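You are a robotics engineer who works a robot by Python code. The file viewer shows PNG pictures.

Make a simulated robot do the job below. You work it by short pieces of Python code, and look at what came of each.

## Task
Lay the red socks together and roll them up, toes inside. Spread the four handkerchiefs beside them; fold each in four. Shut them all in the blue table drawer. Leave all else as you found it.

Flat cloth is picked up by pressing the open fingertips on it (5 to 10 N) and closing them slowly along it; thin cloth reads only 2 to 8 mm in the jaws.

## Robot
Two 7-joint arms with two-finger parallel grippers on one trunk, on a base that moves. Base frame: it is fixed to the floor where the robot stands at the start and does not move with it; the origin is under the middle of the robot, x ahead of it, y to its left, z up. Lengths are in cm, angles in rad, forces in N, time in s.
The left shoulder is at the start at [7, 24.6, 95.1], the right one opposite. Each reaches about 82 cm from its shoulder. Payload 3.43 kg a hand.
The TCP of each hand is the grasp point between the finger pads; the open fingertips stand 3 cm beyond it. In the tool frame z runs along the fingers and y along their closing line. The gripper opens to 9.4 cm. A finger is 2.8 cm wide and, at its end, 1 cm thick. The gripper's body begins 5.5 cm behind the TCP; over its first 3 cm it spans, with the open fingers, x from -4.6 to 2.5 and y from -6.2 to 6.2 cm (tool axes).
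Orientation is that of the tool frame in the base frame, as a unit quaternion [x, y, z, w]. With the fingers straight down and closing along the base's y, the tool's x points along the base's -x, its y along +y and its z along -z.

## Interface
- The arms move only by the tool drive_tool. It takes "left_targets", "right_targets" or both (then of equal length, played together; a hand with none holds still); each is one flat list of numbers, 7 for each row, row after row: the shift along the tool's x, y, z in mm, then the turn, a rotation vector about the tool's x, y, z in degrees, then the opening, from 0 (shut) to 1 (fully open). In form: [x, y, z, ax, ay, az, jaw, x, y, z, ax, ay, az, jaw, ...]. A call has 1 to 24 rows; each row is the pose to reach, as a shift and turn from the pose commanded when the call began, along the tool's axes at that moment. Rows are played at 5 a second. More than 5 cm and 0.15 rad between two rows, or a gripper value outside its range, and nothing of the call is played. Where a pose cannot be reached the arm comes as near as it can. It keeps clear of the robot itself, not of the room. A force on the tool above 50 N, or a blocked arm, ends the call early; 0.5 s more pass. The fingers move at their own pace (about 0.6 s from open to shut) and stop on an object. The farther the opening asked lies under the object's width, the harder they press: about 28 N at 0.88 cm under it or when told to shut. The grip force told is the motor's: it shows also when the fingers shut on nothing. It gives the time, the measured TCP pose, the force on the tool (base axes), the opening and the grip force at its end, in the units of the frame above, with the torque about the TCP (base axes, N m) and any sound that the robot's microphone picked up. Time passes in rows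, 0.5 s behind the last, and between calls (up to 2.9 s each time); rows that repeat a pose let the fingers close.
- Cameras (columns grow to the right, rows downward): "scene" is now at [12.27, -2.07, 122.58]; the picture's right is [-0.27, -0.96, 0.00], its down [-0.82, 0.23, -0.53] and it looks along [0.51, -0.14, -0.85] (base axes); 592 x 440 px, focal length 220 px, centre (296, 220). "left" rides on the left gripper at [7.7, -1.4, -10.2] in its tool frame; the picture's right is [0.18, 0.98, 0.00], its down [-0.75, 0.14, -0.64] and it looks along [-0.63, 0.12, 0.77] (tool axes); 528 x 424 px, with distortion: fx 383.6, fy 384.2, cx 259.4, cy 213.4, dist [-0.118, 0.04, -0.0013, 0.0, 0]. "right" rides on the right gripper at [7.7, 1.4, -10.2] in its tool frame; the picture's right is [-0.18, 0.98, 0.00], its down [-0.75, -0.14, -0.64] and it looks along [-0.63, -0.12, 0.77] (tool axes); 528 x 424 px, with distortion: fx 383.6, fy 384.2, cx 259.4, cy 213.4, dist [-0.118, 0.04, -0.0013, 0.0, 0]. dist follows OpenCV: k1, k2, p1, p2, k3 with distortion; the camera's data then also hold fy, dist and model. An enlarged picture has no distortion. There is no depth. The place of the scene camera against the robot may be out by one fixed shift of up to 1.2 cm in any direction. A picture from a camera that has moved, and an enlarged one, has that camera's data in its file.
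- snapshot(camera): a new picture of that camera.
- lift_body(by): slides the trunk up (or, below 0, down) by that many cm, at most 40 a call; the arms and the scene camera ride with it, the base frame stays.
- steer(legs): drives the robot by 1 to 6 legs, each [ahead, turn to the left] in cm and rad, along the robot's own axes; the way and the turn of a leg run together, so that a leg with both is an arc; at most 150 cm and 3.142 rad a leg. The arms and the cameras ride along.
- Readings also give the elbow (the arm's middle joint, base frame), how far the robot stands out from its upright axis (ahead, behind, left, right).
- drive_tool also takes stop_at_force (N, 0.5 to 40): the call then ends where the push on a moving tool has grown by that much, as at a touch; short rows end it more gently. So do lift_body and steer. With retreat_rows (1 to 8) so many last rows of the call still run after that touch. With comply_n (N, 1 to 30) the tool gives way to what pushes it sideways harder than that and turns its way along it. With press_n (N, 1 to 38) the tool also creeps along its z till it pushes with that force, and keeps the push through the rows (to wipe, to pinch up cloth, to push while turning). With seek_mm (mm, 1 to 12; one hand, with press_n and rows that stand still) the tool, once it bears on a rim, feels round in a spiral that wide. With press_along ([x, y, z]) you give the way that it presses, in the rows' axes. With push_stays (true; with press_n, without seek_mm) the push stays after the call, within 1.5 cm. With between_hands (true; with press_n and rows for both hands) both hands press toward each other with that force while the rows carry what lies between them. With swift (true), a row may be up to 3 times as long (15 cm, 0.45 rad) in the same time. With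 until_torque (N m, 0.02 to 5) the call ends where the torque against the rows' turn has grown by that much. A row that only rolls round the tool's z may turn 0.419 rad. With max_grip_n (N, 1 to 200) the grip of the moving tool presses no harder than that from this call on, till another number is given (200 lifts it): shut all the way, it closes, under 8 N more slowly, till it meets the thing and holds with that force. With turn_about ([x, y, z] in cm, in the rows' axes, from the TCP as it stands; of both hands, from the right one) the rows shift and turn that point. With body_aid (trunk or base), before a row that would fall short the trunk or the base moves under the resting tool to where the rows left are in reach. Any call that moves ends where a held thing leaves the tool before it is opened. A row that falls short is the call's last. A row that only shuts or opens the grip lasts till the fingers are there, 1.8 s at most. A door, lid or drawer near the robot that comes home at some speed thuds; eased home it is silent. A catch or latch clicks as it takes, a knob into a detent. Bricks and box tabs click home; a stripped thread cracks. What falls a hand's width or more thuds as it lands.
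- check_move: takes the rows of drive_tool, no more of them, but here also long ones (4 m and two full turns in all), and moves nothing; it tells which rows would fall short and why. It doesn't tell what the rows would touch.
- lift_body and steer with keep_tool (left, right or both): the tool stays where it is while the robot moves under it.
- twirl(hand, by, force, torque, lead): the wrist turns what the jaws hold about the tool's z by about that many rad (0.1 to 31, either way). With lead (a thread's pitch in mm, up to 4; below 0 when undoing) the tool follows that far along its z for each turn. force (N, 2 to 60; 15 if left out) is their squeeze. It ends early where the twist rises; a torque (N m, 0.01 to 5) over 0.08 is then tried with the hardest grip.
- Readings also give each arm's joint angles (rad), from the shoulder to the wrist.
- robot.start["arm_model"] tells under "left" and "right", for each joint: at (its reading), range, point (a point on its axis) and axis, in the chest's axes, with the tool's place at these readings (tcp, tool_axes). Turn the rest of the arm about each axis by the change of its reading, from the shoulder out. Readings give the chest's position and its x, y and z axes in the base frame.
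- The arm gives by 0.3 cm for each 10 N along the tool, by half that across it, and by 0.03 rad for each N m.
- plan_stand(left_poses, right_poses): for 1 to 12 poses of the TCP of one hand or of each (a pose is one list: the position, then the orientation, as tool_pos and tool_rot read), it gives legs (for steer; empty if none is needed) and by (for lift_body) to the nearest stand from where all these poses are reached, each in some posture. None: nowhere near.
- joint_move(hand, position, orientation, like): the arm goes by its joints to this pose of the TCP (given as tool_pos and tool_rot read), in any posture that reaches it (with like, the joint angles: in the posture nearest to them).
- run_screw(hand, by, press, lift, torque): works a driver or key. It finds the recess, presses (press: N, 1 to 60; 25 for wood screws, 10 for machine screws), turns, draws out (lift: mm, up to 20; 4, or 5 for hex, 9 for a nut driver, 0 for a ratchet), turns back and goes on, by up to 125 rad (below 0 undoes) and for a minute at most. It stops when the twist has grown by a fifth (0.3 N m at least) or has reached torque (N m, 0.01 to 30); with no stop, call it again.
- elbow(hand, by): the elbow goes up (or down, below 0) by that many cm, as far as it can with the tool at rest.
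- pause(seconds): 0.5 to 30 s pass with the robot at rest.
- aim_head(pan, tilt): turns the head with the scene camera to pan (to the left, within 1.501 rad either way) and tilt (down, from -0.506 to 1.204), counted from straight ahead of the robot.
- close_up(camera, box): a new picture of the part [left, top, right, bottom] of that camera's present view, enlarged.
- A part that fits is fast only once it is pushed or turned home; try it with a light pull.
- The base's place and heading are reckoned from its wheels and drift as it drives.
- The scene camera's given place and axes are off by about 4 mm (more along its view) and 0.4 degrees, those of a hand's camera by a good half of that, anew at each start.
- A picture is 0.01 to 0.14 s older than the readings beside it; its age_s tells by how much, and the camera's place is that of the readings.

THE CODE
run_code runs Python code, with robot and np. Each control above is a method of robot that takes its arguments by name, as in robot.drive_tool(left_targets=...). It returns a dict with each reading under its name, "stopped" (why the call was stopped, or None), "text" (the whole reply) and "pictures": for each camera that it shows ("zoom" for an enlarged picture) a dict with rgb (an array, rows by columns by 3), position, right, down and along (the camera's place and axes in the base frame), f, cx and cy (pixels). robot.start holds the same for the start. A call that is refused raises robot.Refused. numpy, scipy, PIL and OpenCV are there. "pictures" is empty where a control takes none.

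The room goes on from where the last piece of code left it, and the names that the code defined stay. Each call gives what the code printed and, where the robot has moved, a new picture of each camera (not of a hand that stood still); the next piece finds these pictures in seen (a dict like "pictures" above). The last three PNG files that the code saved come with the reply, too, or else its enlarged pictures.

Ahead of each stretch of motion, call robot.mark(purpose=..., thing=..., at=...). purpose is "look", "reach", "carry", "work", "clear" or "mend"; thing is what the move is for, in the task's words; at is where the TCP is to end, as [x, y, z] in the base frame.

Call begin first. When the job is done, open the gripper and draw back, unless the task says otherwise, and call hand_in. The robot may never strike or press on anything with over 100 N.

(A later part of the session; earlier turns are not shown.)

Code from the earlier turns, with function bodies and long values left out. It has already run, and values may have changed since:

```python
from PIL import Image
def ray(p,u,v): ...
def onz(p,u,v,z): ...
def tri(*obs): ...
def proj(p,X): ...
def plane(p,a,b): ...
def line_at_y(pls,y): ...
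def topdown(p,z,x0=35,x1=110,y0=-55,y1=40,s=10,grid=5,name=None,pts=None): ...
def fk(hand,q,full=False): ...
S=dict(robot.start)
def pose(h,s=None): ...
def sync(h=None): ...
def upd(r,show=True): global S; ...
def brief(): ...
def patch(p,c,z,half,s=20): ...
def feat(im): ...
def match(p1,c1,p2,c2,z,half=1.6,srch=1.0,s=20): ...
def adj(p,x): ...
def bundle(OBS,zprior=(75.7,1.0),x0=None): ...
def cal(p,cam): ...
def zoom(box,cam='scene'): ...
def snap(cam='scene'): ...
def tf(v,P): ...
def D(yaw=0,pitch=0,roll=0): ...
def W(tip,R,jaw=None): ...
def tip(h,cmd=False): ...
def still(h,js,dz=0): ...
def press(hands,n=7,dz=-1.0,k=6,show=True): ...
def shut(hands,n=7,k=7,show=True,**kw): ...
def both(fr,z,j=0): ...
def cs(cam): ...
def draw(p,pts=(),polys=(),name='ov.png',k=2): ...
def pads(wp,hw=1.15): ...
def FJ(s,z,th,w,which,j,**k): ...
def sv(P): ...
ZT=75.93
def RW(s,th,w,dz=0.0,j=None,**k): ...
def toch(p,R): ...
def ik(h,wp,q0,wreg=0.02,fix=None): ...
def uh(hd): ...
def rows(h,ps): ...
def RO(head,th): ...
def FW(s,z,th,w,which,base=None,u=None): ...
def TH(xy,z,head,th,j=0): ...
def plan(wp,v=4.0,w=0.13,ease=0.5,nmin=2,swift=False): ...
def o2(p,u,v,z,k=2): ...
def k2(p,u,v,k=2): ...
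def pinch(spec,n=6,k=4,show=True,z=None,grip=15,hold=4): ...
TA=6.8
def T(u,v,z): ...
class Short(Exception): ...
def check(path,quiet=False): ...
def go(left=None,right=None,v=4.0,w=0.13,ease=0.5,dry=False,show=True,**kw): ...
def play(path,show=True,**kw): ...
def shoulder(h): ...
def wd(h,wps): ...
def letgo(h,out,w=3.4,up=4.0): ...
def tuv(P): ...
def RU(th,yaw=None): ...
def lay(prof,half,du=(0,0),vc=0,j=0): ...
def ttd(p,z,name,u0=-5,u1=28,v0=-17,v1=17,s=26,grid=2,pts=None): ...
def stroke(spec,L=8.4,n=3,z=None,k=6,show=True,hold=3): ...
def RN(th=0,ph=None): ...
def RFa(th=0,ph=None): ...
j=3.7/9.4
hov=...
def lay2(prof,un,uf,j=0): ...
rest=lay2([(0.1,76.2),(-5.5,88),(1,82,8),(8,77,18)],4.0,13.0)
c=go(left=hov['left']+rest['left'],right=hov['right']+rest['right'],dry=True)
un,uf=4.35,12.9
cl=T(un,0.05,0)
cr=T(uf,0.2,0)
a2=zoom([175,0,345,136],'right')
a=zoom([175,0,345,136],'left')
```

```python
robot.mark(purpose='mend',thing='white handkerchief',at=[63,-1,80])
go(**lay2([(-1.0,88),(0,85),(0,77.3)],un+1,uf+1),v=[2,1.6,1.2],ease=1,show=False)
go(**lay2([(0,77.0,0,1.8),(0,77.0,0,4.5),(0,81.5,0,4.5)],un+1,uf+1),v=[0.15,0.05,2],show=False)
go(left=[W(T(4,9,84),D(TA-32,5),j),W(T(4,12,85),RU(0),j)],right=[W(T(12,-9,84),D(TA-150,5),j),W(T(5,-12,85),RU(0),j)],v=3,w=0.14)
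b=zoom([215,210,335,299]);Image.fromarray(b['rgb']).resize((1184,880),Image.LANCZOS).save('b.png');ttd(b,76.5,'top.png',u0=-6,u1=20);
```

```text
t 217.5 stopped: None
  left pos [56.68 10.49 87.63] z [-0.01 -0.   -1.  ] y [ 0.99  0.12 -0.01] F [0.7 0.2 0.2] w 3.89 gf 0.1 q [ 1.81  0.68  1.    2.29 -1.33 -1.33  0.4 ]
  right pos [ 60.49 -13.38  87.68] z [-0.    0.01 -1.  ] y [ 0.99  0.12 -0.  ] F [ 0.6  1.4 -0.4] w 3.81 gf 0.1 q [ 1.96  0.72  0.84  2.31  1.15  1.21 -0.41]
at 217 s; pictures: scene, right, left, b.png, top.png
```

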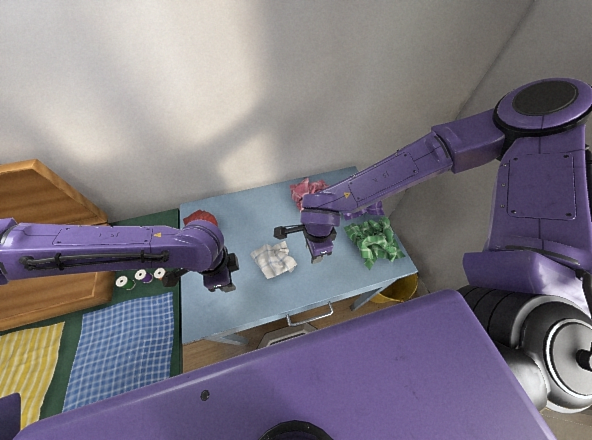

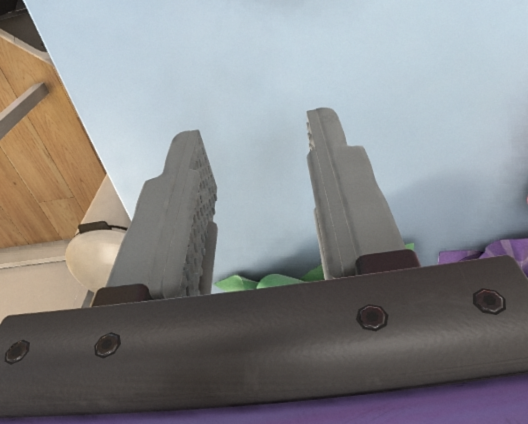

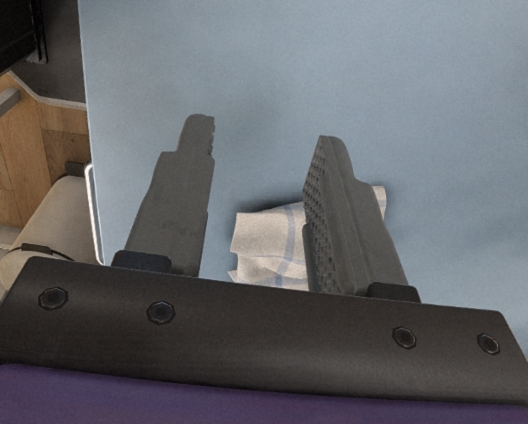

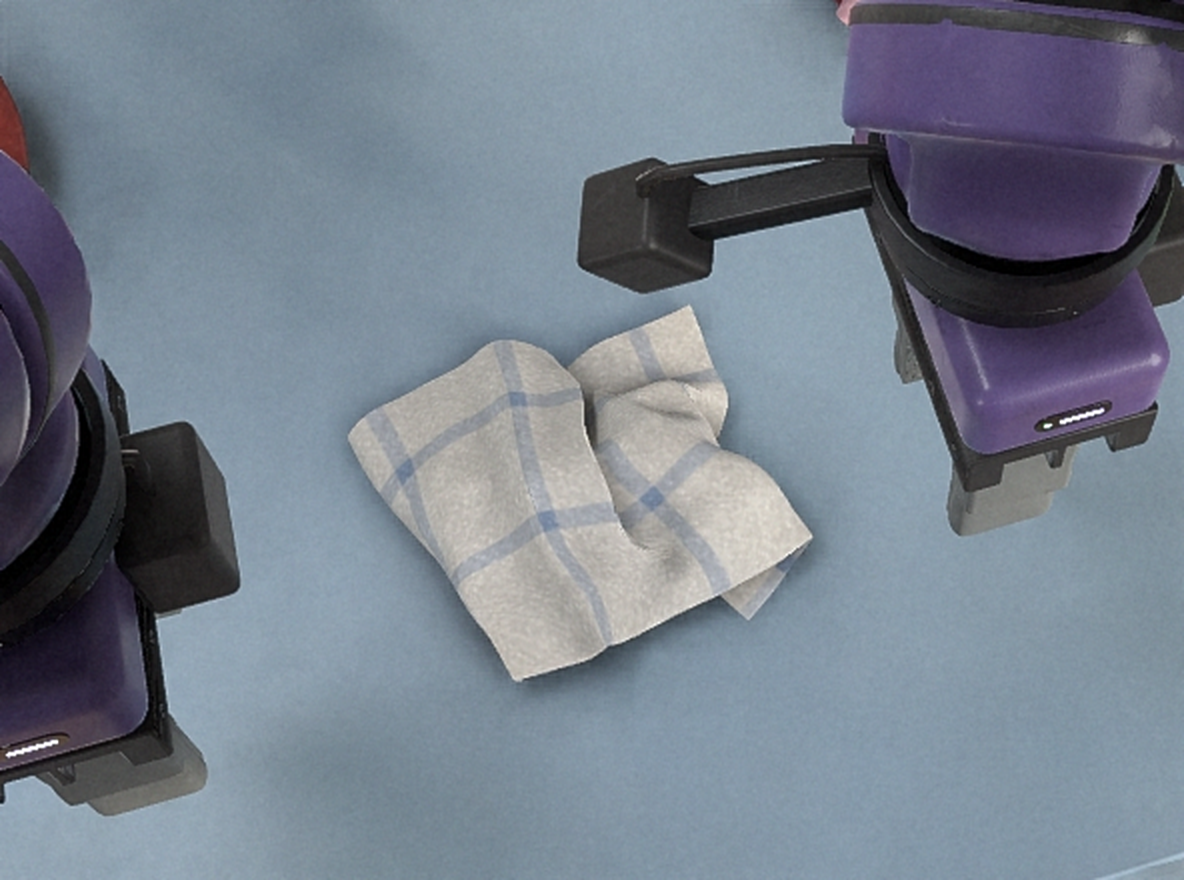

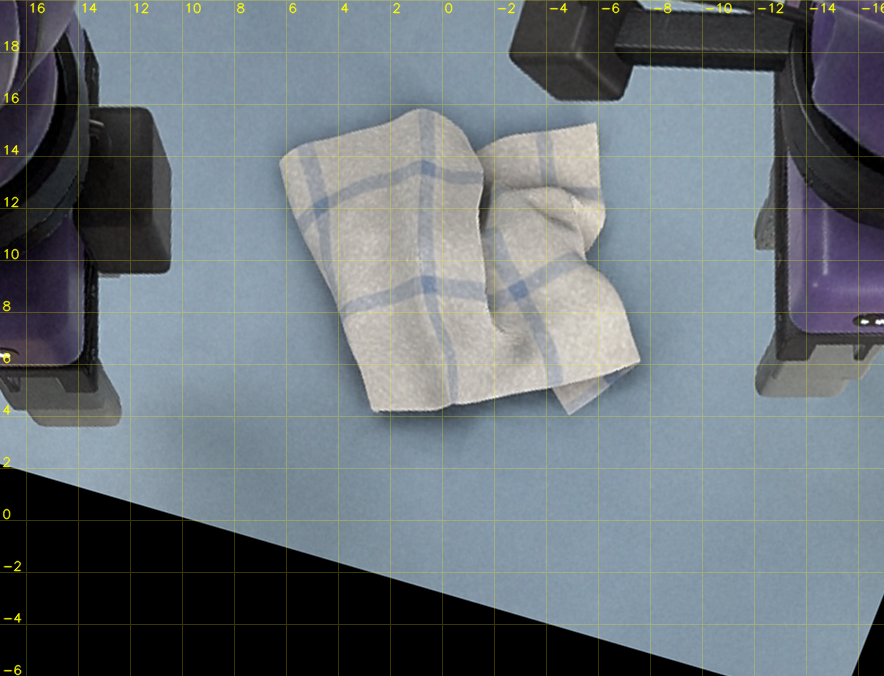

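```python
Bw=b
Rr_=D(TA+6);cr=T(14.2,-3.9,0)
robot.mark(purpose='mend',thing='white handkerchief, far right corner',at=[68.6,-4.2,84])
go(right=[W(cr+[0,0,81],Rr_,3/9.4)],left=[W(T(7,14,86),D(TA-30),.32)],v=3,w=0.14)
Rc=snap('right');draw(Rc,polys=pads(W(cr+[0,0,76.1],Rr_,3/9.4)),name='a2.png')
```

```text
t 220.6 stopped: None
  left pos [59.44 12.79 88.65] z [-0. -0. -1.] y [ 0.39  0.92 -0.  ] F [ 0.3  0.3 -0.1] w 3.0 gf 0.1 q [ 1.91  0.71  0.93  2.24 -1.25 -1.28  1.29]
  right pos [68.67 -4.27 83.64] z [-0.01  0.   -1.  ] y [-0.22  0.97  0.  ] F [-0.3  0.5 -0.1] w 2.92 gf 0.0 q [ 1.83  0.3   0.87  1.8   1.43  1.08 -2.19]
at 221 s; pictures: scene, right, left, a2.png
```

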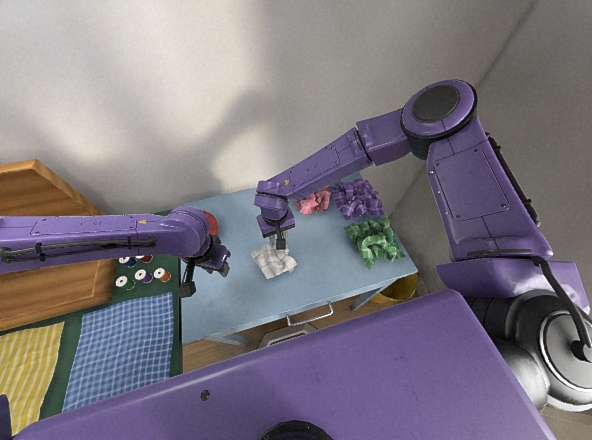

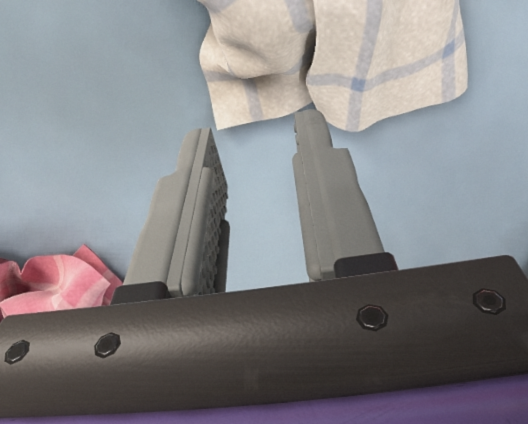

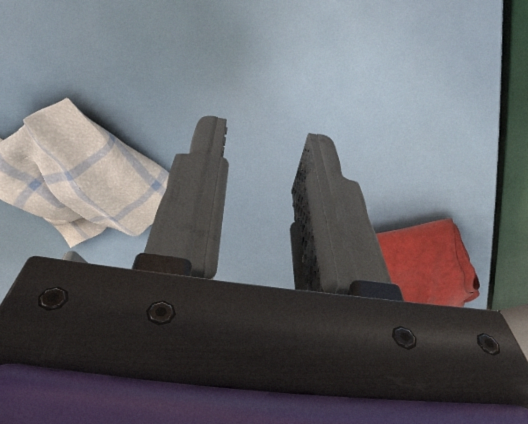

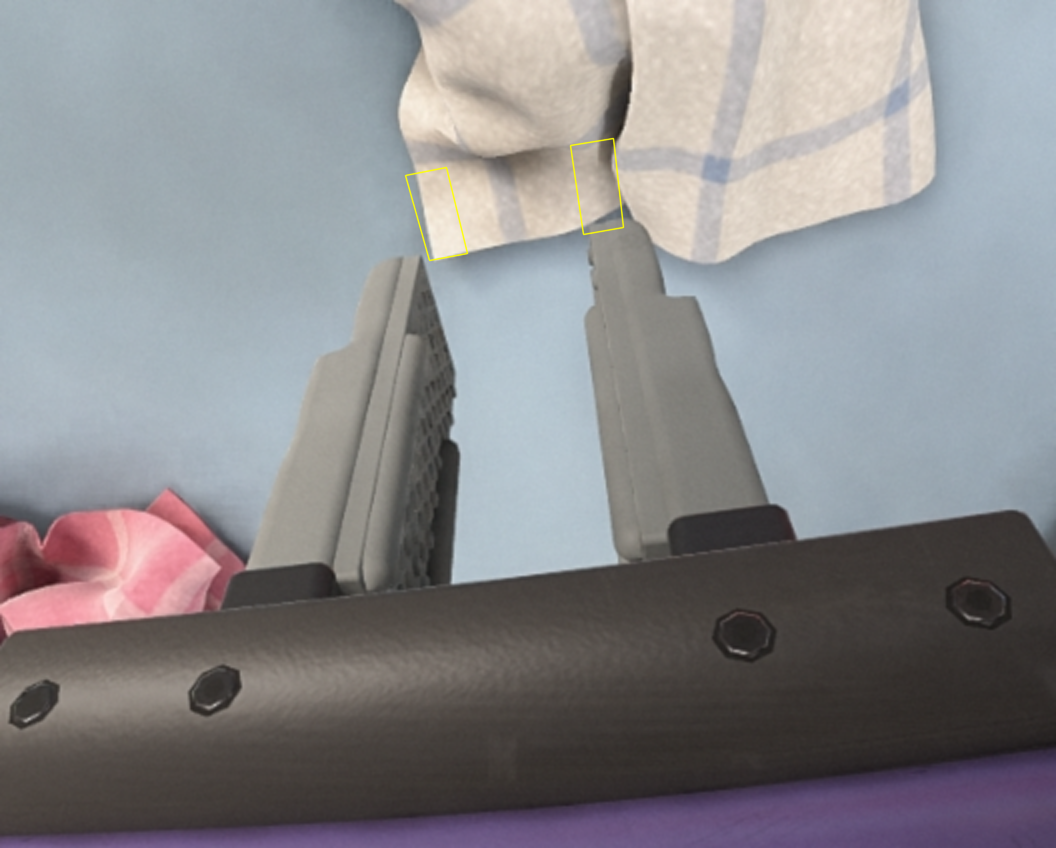

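```python
cr=T(14.0,-3.9,0)
go(right=[W(cr+[0,0,76.7],Rr_,3/9.4)],v=1.5,show=False)
pinch({'right':(cr,Rr_,3.0,(0,0))},n=8,k=5,hold=4)
if S['right_grip_width']>0.04:
    robot.mark(purpose='mend',thing='white handkerchief',at=[72,-21,82])
    go(right=[W(T(14.3,-5,77.8),Rr_,0),W(T(16,-20.5,79),D(TA),0)],v=[1,2.2],ease=1)
    b=zoom([215,205,355,309]);Image.fromarray(b['rgb']).resize((1184,880),Image.LANCZOS).save('b.png');ttd(b,76.5,'top.png',u0=-6,u1=22,v0=-24,v1=12);
```

```text
t 226.0 stopped: None
  left pos [59.36 12.81 88.67] z [-0. -0. -1.] y [ 0.4   0.92 -0.  ] F [0.9 0.5 0.8] w 3.0 gf 0.0 q [ 1.91  0.71  0.93  2.24 -1.25 -1.28  1.29]
  right pos [68.43 -4.19 79.17] z [-0.    0.01 -1.  ] y [-0.22  0.98  0.01] F [0.1 1.  9.7] w 0.26 gf 14.8 q [ 1.73  0.27  0.84  1.74  1.37  1.   -2.14]
t 228.9 stopped: None
  left pos [59.43 12.82 88.65] z [-0. -0. -1.] y [ 0.39  0.92 -0.  ] F [0.8 0.3 0.9] w 3.0 gf 0.0 q [ 1.91  0.71  0.93  2.24 -1.25 -1.28  1.29]
  right pos [ 72.39 -20.5   81.73] z [-0.   -0.01 -1.  ] y [-0.13  0.99 -0.01] F [ 0.   1.  -0.5] w 0.22 gf 14.9 q [ 1.92  0.7   0.65  1.89  1.39  0.99 -2.39]
at 229 s; pictures: scene, right, b.png, top.png
```

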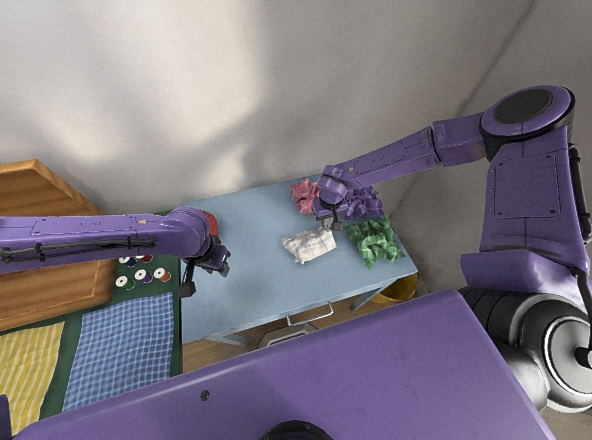

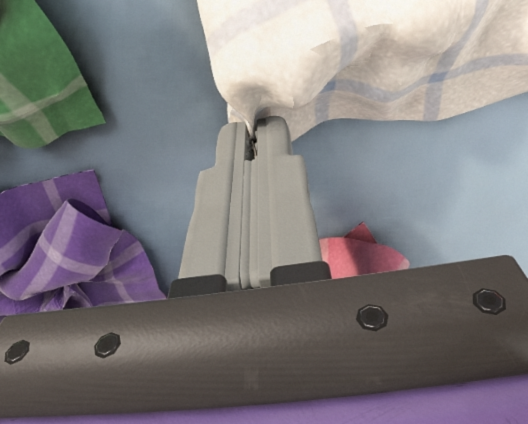

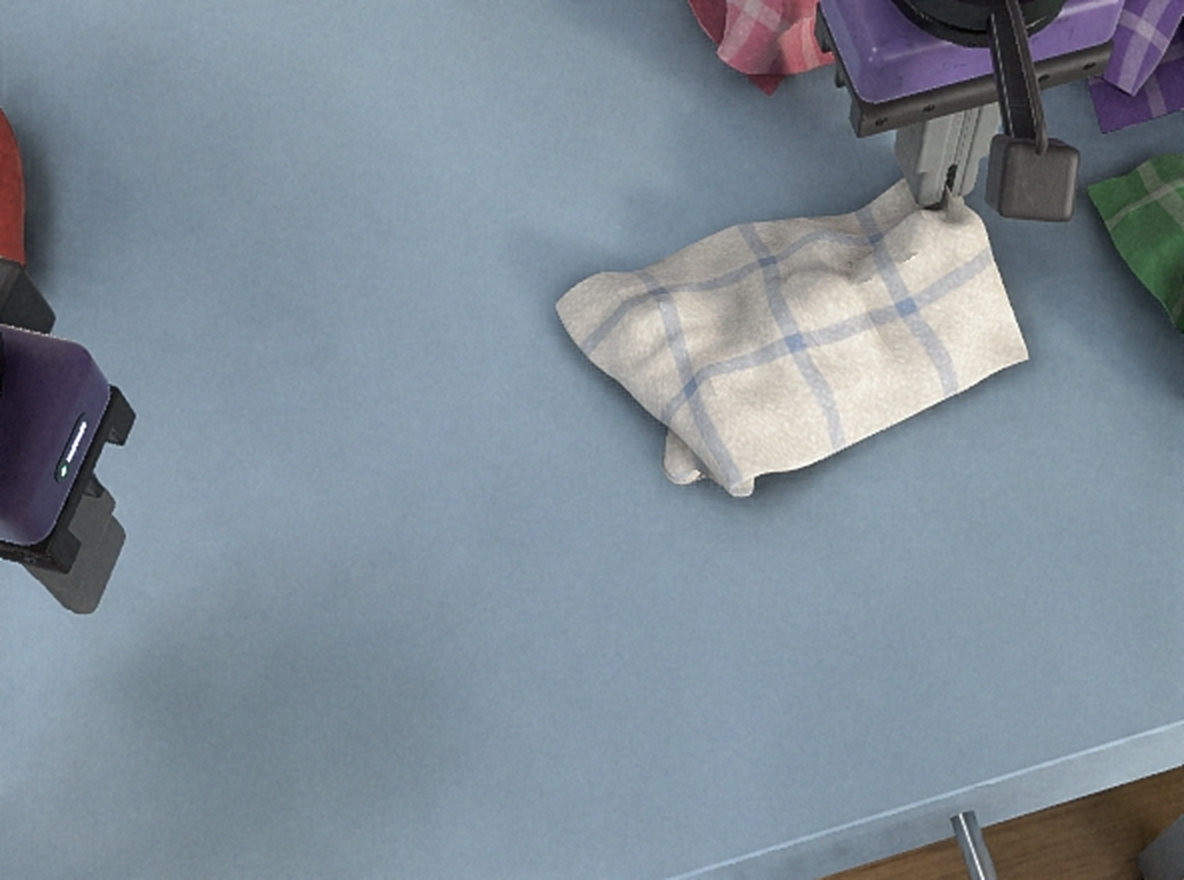

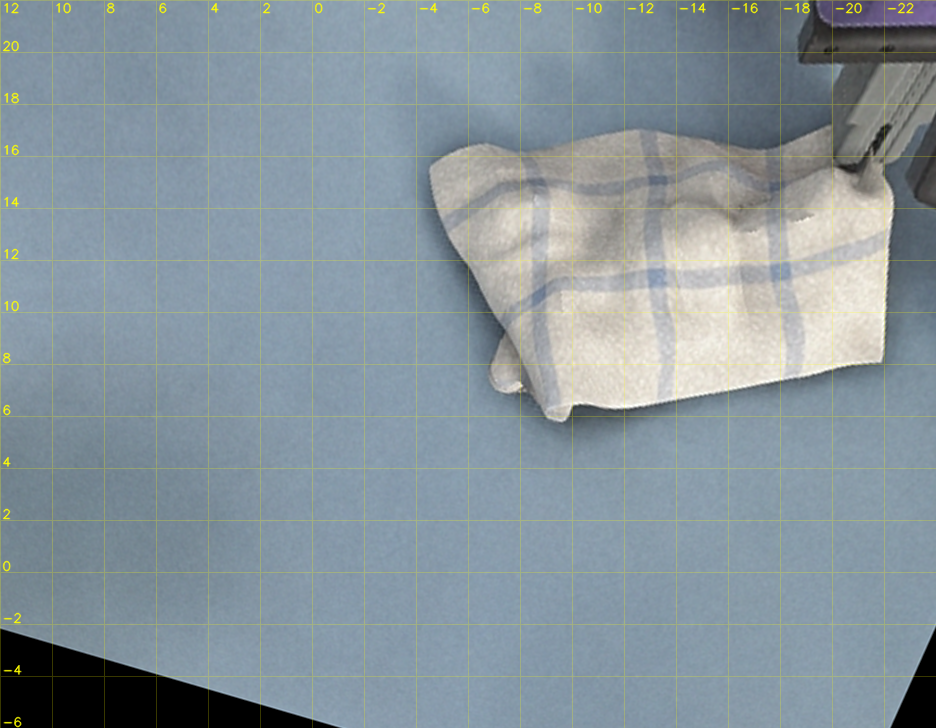

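```python
Bw=b
Rl=D(TA);cl=T(14.6,-7.4,0)
go(left=[W(cl+[0,1,83],Rl,.33),W(cl+[0,0,81],Rl,.33)],right=[W(T(16,-20.5,79),D(TA,0,15),0),W(T(16,-20.5,79),D(TA,0,20),0)],v=[3.5,2],w=0.14)
Lc=snap('left');draw(Lc,polys=pads(W(cl+[0,0,76.3],Rl,.33)),name='a.png')
```

```text
t 231.3 stopped: None
  left pos [69.44 -7.61 83.59] z [-0.  0. -1.] y [-0.12  0.99  0.  ] F [1.  0.2 0.4] w 3.0 gf 0.0 q [ 1.66 -0.08  1.04  1.39 -1.01 -1.26  1.75]
  right pos [ 72.54 -21.61  81.51] z [-0.04  0.34 -0.94] y [-0.12  0.93  0.34] F [ 0.1  1.5 -0.2] w 0.22 gf 14.4 q [ 1.8   0.98  0.76  1.85  1.67  0.84 -2.78]
at 231 s; pictures: scene, right, left, a.png
```

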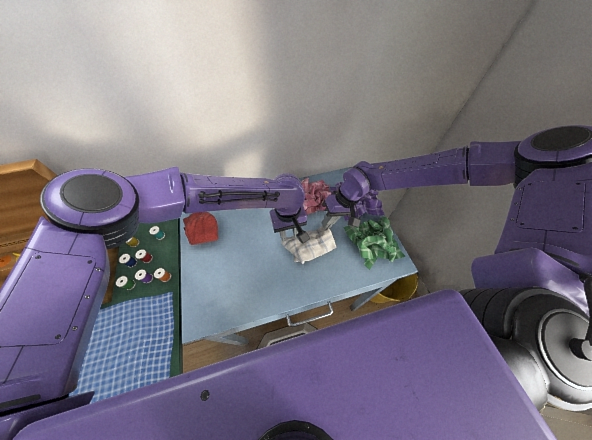

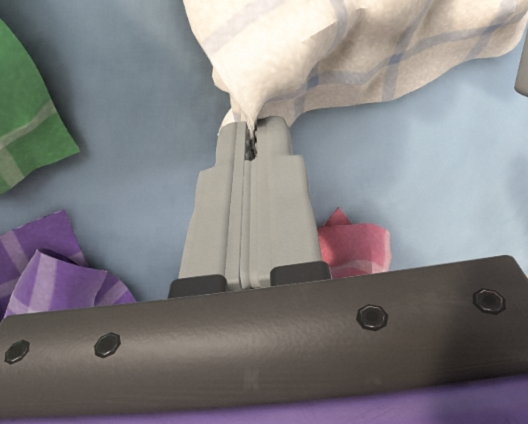

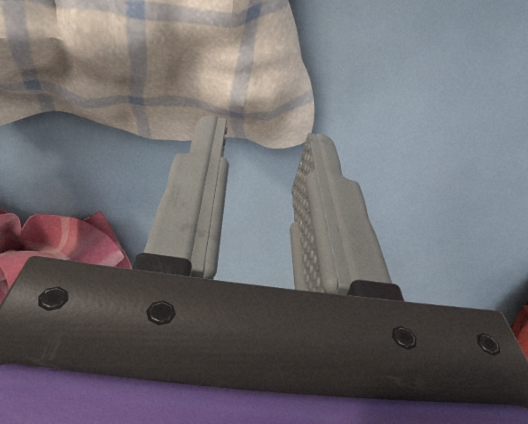

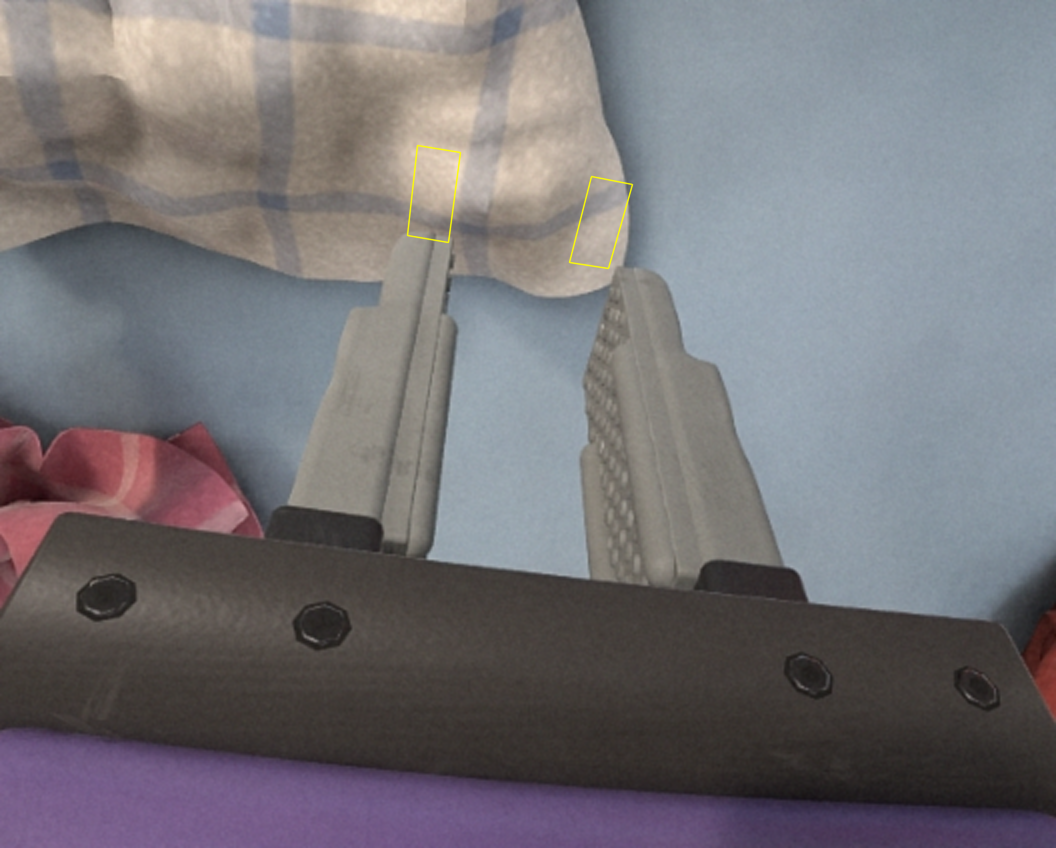

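```python
robot.mark(purpose='mend',thing='white handkerchief',at=[68,-10,111])
wl=[W(T(13,2,85),D(TA-30,10),.4),W(T(12,9,87),D(TA-70,30),.5),W(T(12,11,88),D(TA-90,45),.5)]
wr=[W(T(15.5,-19,88),D(TA-3,0,20),0),W(T(14,-13,101),D(TA-10,0,25),0),W(T(13,-9,108.5),D(TA-15,0,30),0)]
go(left=wl,right=wr,v=2.6,w=0.14,ease=1.5)
b=zoom([225,160,365,280]);Image.fromarray(b['rgb']).resize((1184,880),Image.LANCZOS).save('b.png')
```

```text
t 234.8 stopped: None
  left pos [64.45 12.56 89.66] z [ 0.08 -0.7  -0.71] y [ 0.99  0.12 -0.  ] F [ 0.3 -0.4  0.4] w 4.66 gf 0.1 q [ 1.6   1.13  1.11  2.09 -0.89 -0.71 -0.85]
  right pos [ 67.89 -10.88 110.76] z [ 0.07  0.49 -0.87] y [0.12 0.86 0.5 ] F [ 0.2 -0.2 -0.6] w 0.22 gf 14.2 q [ 2.36  1.04  1.05  2.19  1.82  1.2  -2.24]
at 236 s; pictures: scene, right, left, b.png
```

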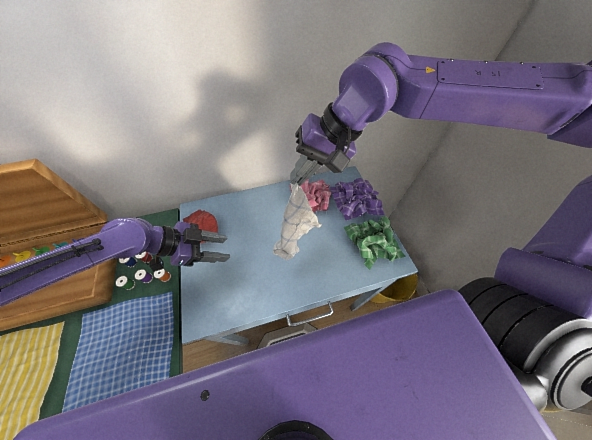

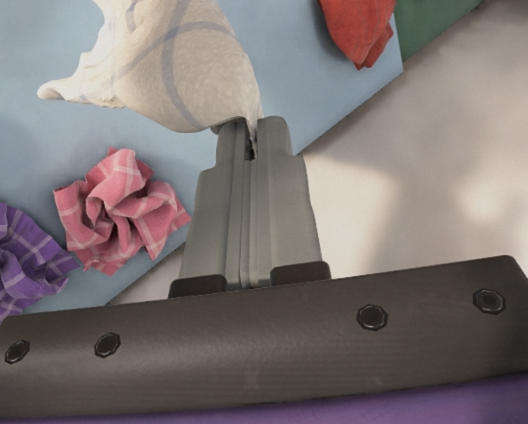

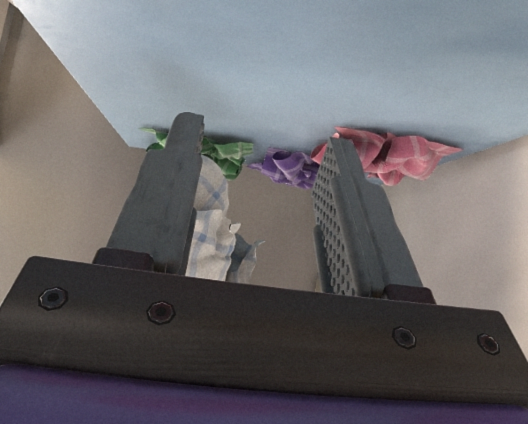

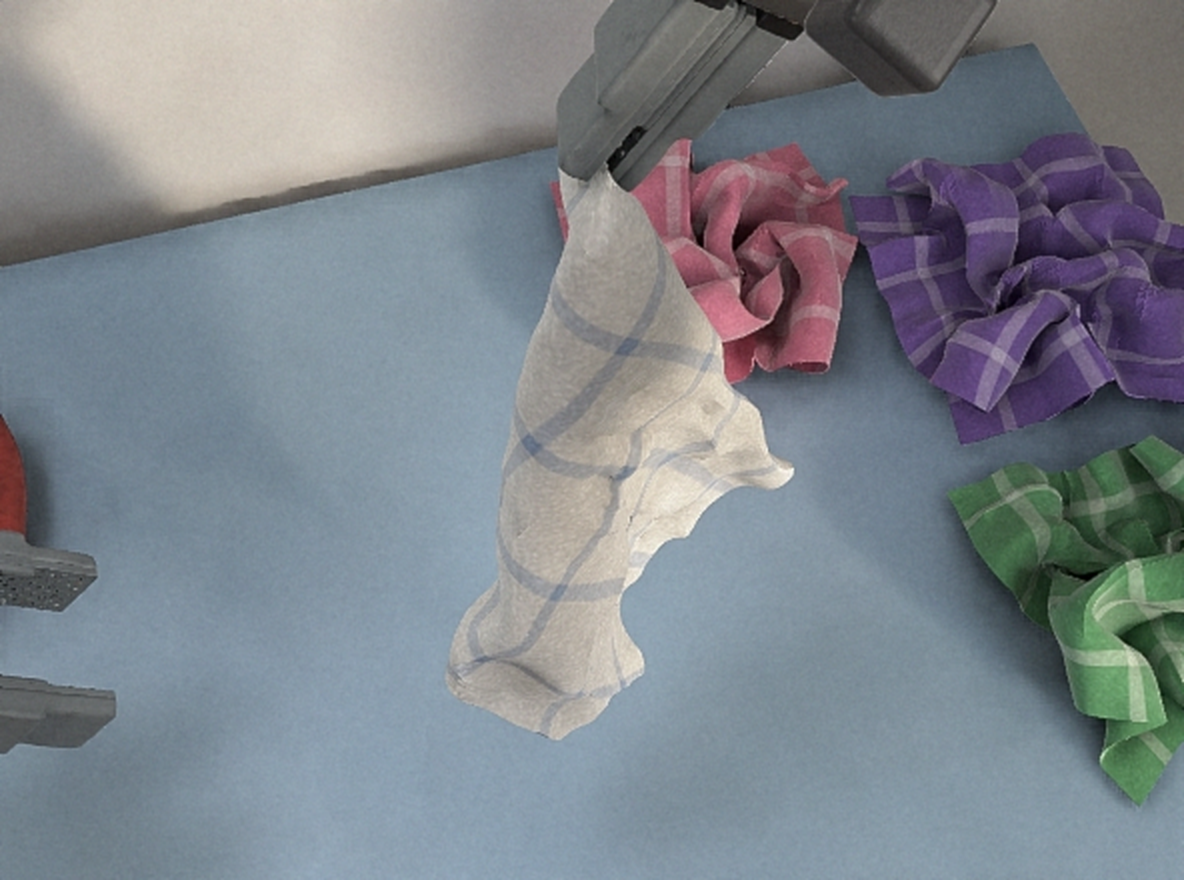

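```python
Lc=snap('left');Rc=snap('right');a=zoom([150,140,330,284],'left');a2=zoom([20,0,280,208],'right')
Image.fromarray(a['rgb']).resize((1056,848),Image.LANCZOS).save('a.png');Image.fromarray(a2['rgb']).resize((1056,848),Image.LANCZOS).save('a2.png')
X,e=tri((Rc,38,95),k2(b,792,470));print('D',tuv(X),e,proj(Lc,X))
```

```text
D [ 10.56 -16.17  90.63] [0.01, 0.01] [208.12 236.14]
at 237 s; pictures: a.png, a2.png
```

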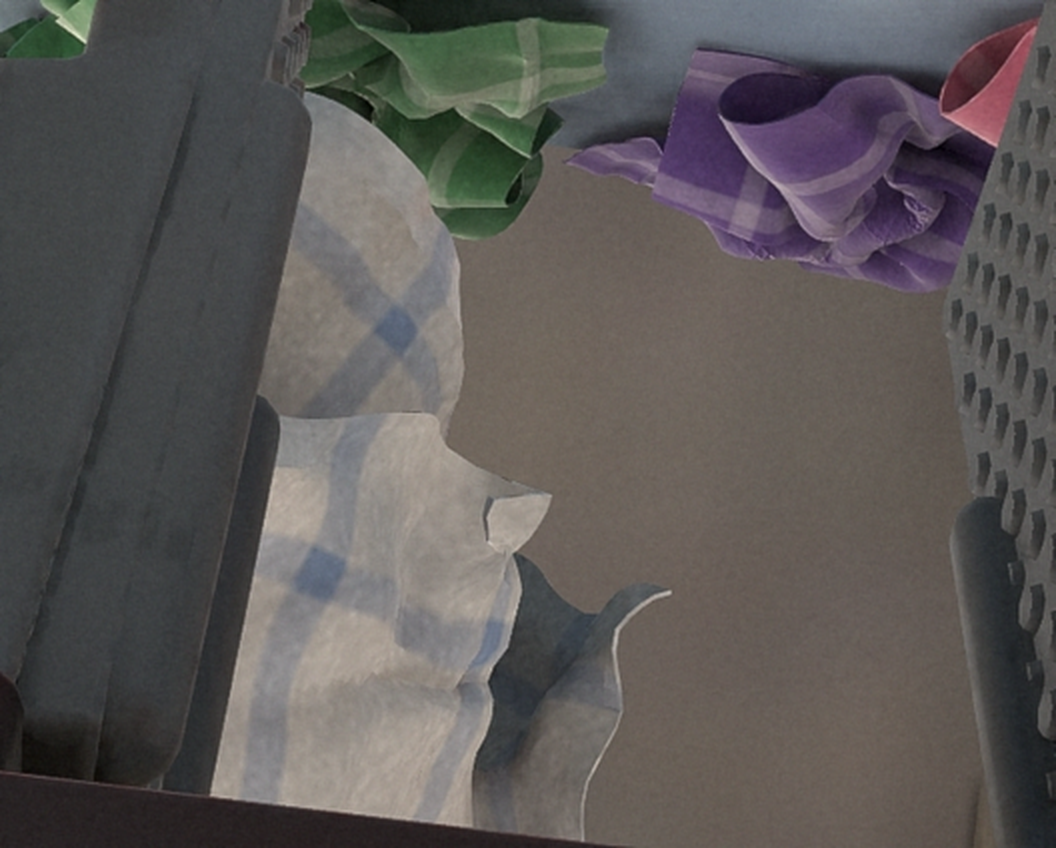

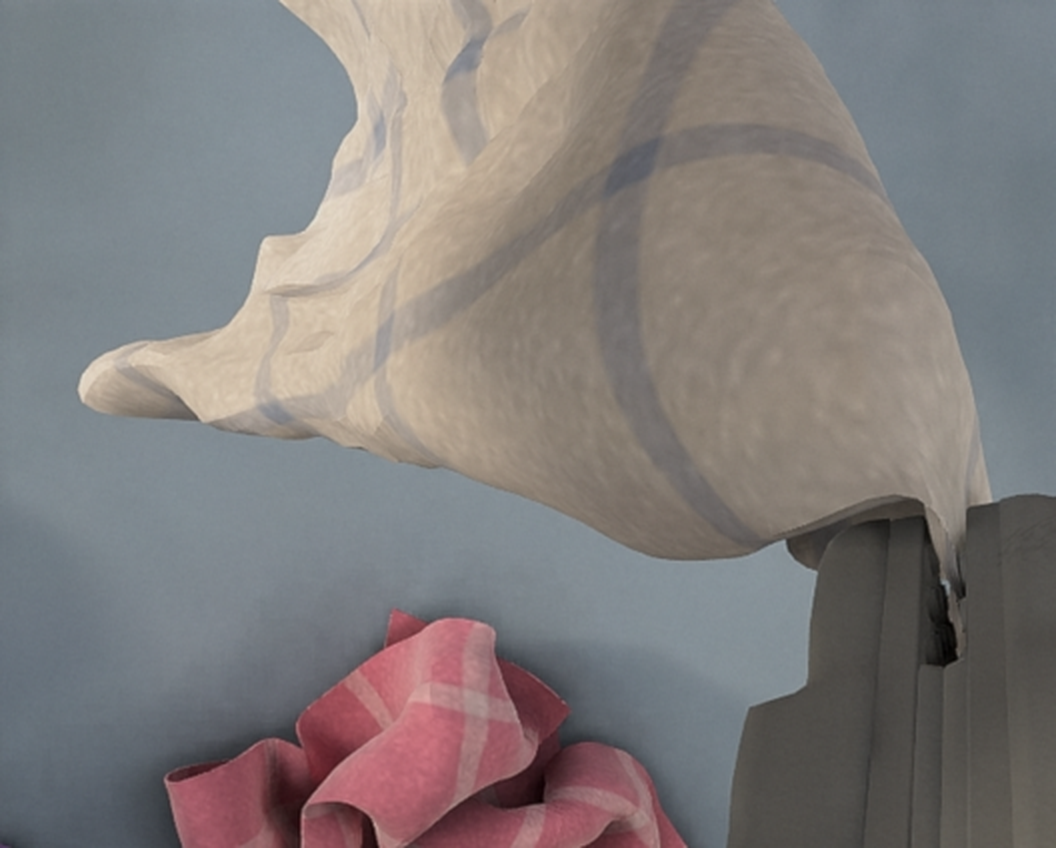

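```python
wr=[W(T(13,-9.5,108.5),D(TA-80,0,15),0),W(T(13,-10,108.5),D(TA-165,0,-5),0)]
go(right=wr,v=2.6,w=0.14,ease=1.5)
robot.pause(seconds=0.5)
b=zoom([235,160,355,280]);Image.fromarray(b['rgb']).resize((1184,880),Image.LANCZOS).save('b.png')
Lc=snap('left');Rc=snap('right');a=zoom([150,120,360,288],'left')
Image.fromarray(a['rgb']).resize((1056,848),Image.LANCZOS).save('a.png')
```

```text
t 241.7 stopped: None
  left pos [64.48 12.54 89.74] z [ 0.08 -0.7  -0.71] y [ 0.99  0.12 -0.  ] F [0.5 0.2 0.6] w 4.66 gf 0.0 q [ 1.6   1.13  1.11  2.09 -0.89 -0.71 -0.85]
  right pos [ 68.31 -10.6  111.11] z [-0.04  0.08 -1.  ] y [ 0.37 -0.92 -0.08] F [ 0.   0.9 -0.9] w 0.22 gf 14.1 q [2.52 0.63 0.91 1.97 1.88 1.52 0.27]
at 242 s; pictures: scene, right, b.png, a.png
```

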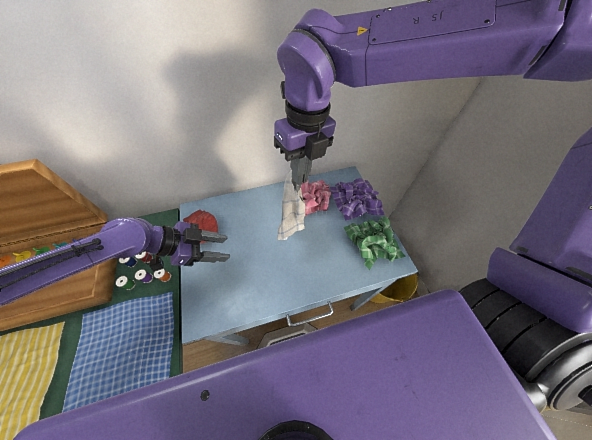

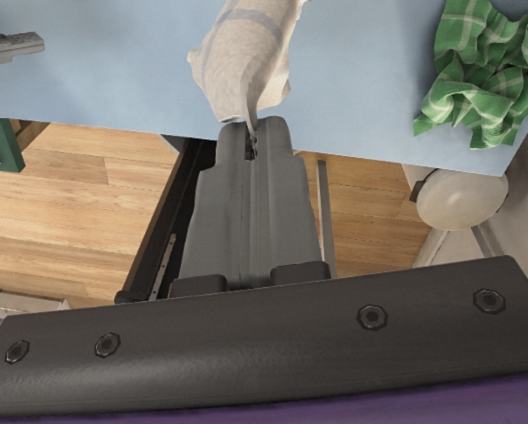

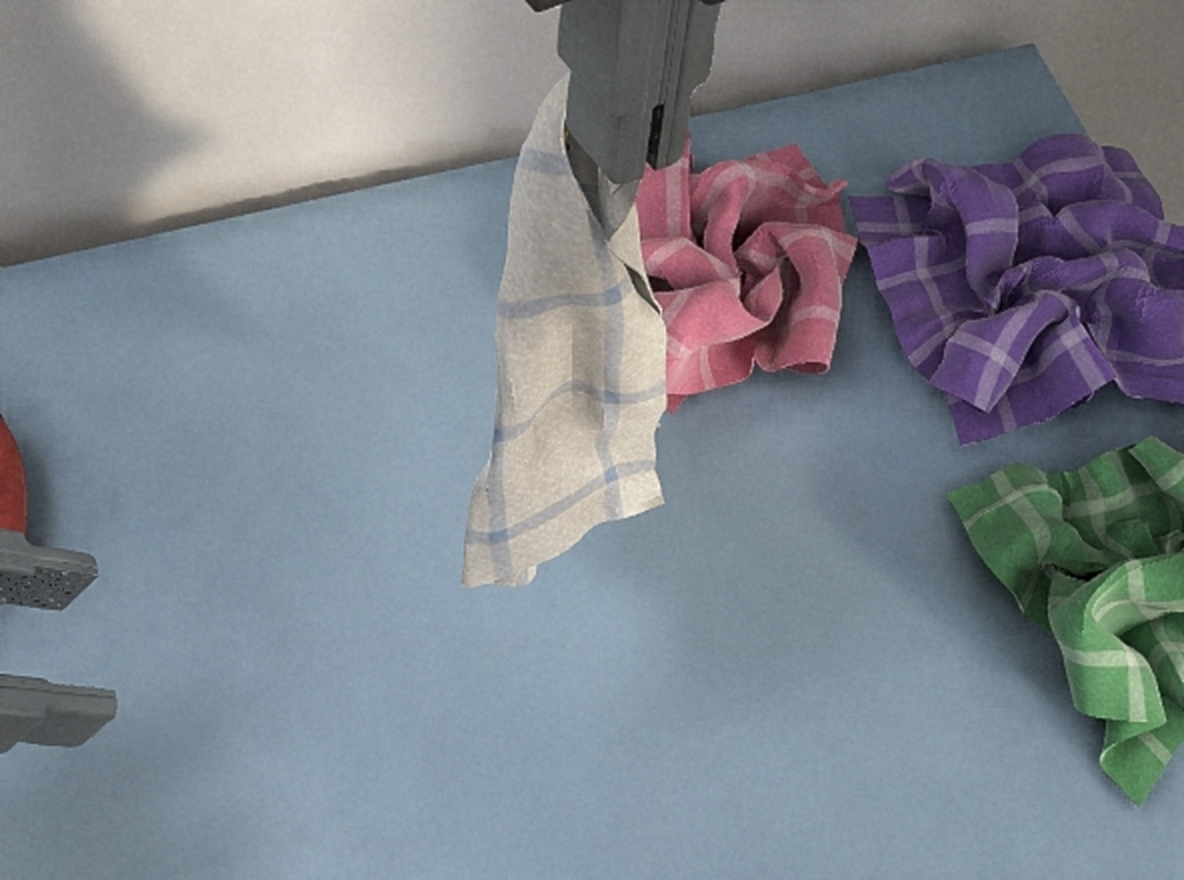

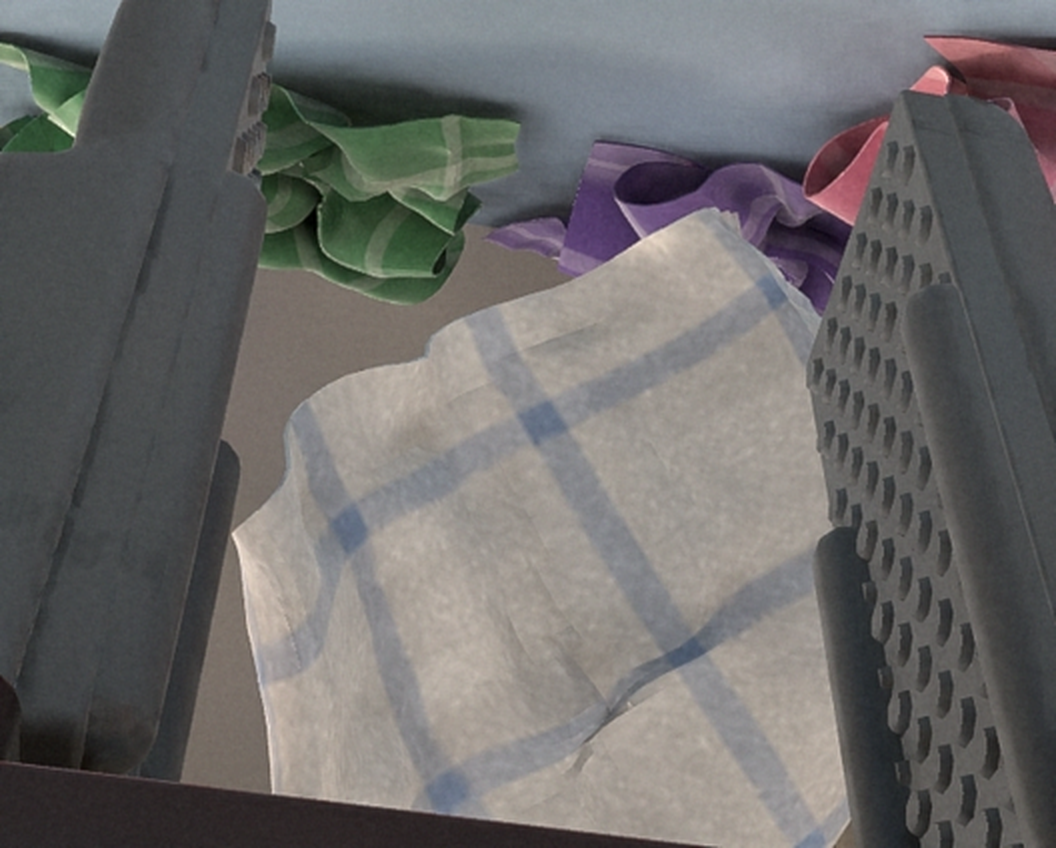

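```python
import inspect
brief()
sc=snap('scene')
from PIL import Image
Image.fromarray(sc['rgb']).resize((1184,880),Image.LANCZOS).save('sc.png')
Lc=snap('left'); Rc=snap('right')
Image.fromarray(Lc['rgb']).resize((1056,848),Image.LANCZOS).save('lc.png')
Image.fromarray(Rc['rgb']).resize((1056,848),Image.LANCZOS).save('rc.png')
```

```text
t 241.7 stopped: None
  left pos [64.48 12.54 89.74] z [ 0.08 -0.7  -0.71] y [ 0.99  0.12 -0.  ] F [0.5 0.2 0.6] w 4.66 gf 0.0 q [ 1.6   1.13  1.11  2.09 -0.89 -0.71 -0.85]
  right pos [ 68.31 -10.6  111.11] z [-0.04  0.08 -1.  ] y [ 0.37 -0.92 -0.08] F [ 0.   0.9 -0.9] w 0.22 gf 14.1 q [2.52 0.63 0.91 1.97 1.88 1.52 0.27]
at 242 s; pictures: sc.png, lc.png, rc.png
```

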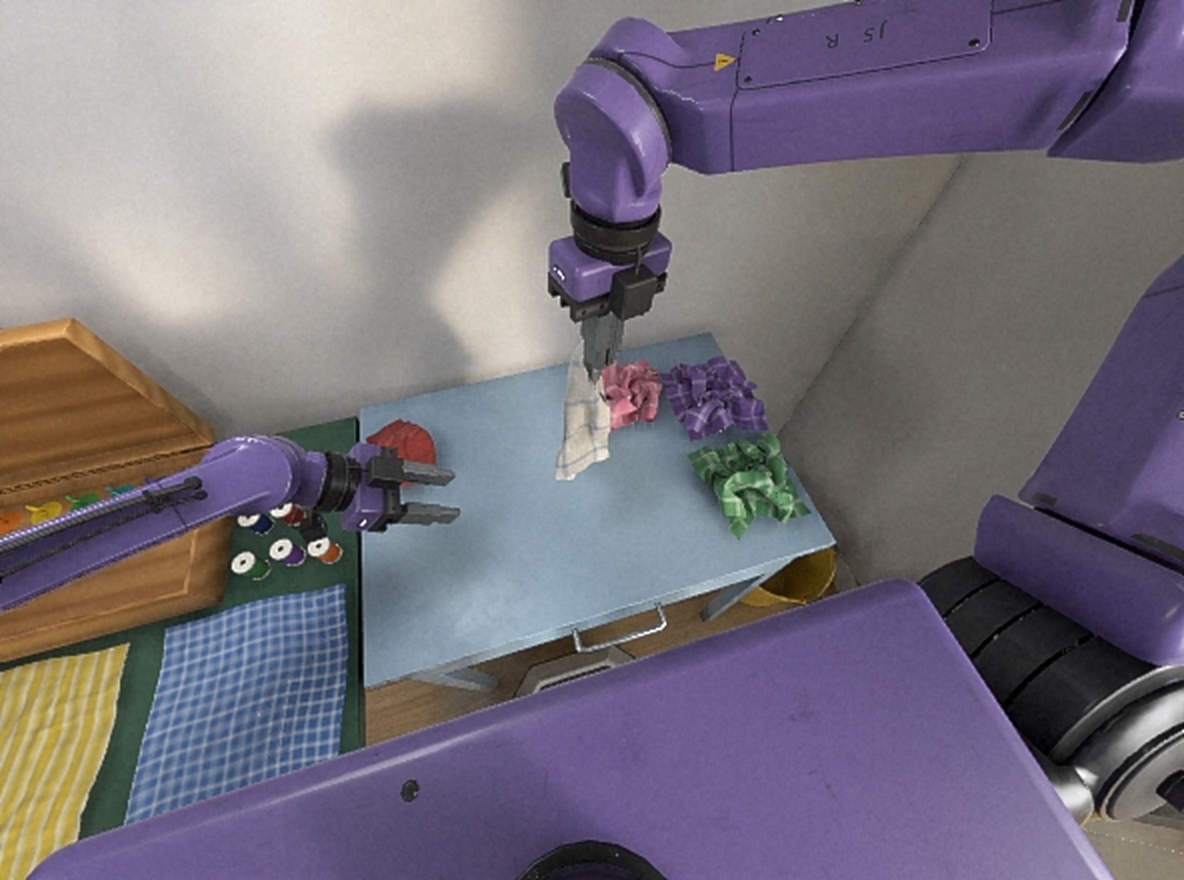

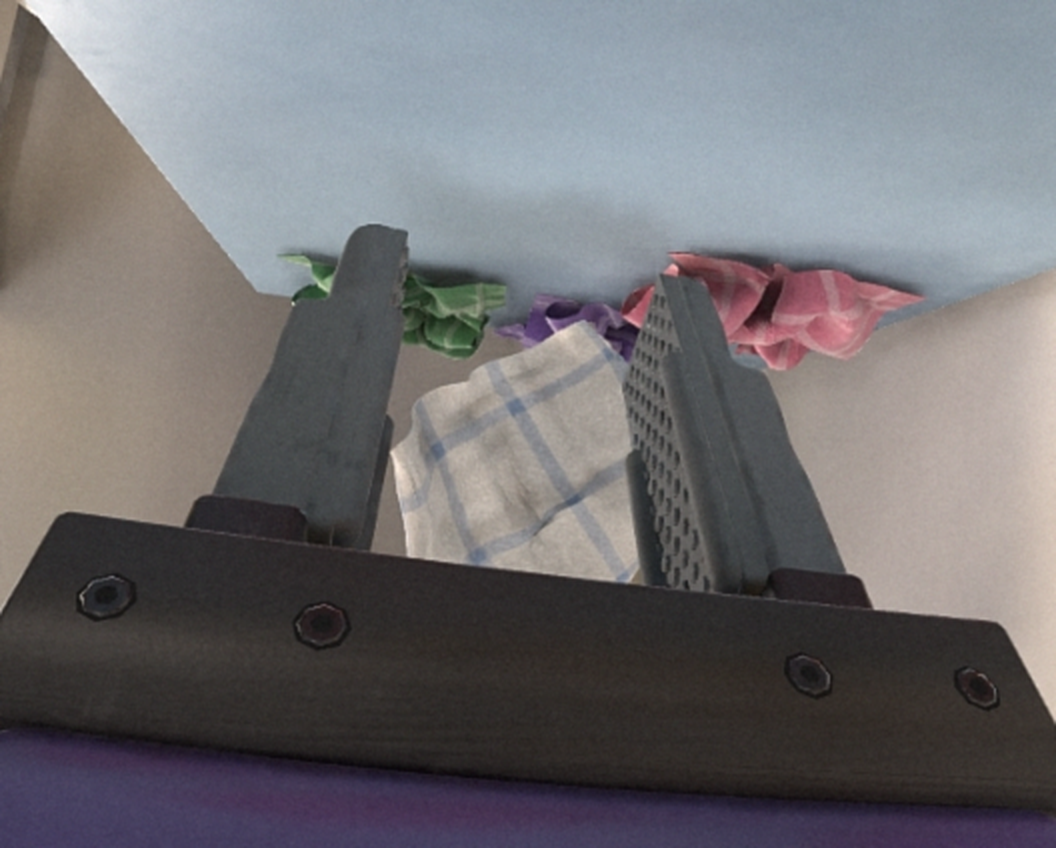

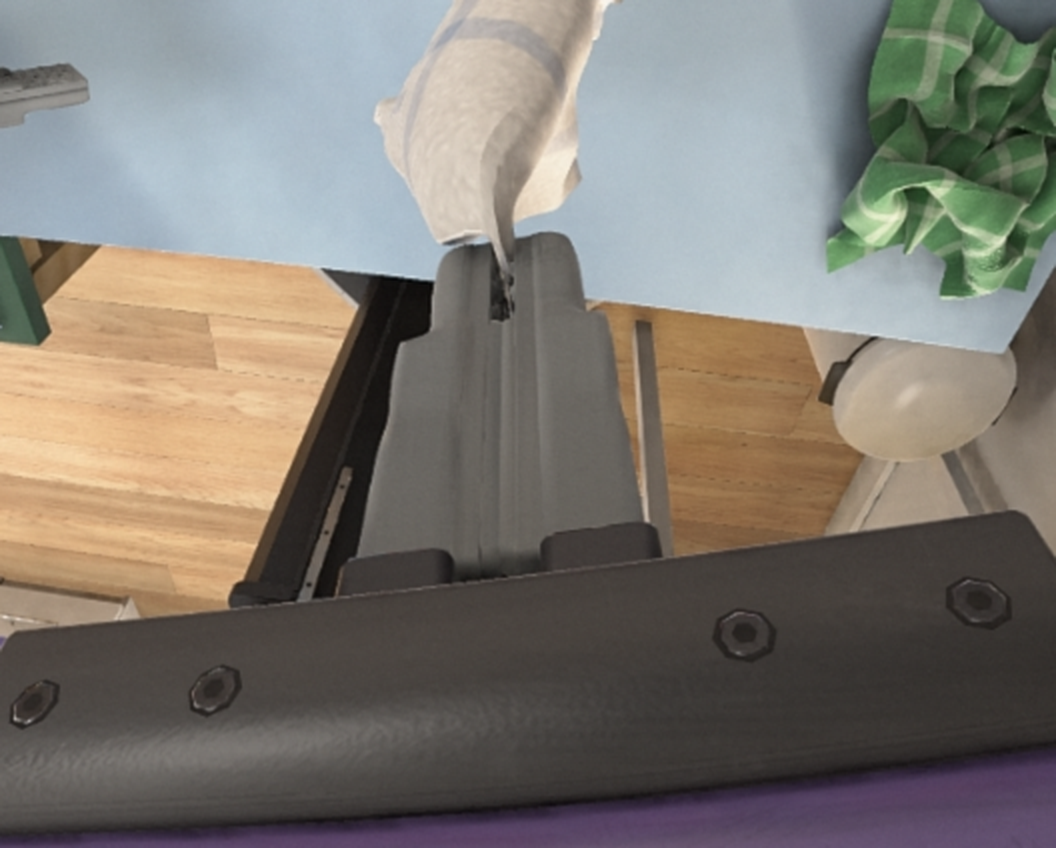

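```python
b=zoom([255,160,335,250]); a=zoom([150,130,380,310],'left'); c=zoom([150,0,400,200],'right')
for p,n in ((b,'b.png'),(a,'a.png'),(c,'c.png')):
    im=Image.fromarray(p['rgb']); print(n,im.size,p['f'],p['cx'],p['cy'])
    im.resize((im.size[0]*2,im.size[1]*2),Image.LANCZOS).save(n)
```

```text
b.png (592, 440) 1073.5 300.9 293.3
a.png (528, 425) 864.5 250.8 196.8
c.png (528, 425) 774.2 230.3 451.0
at 242 s; pictures: b.png, a.png, c.png
```

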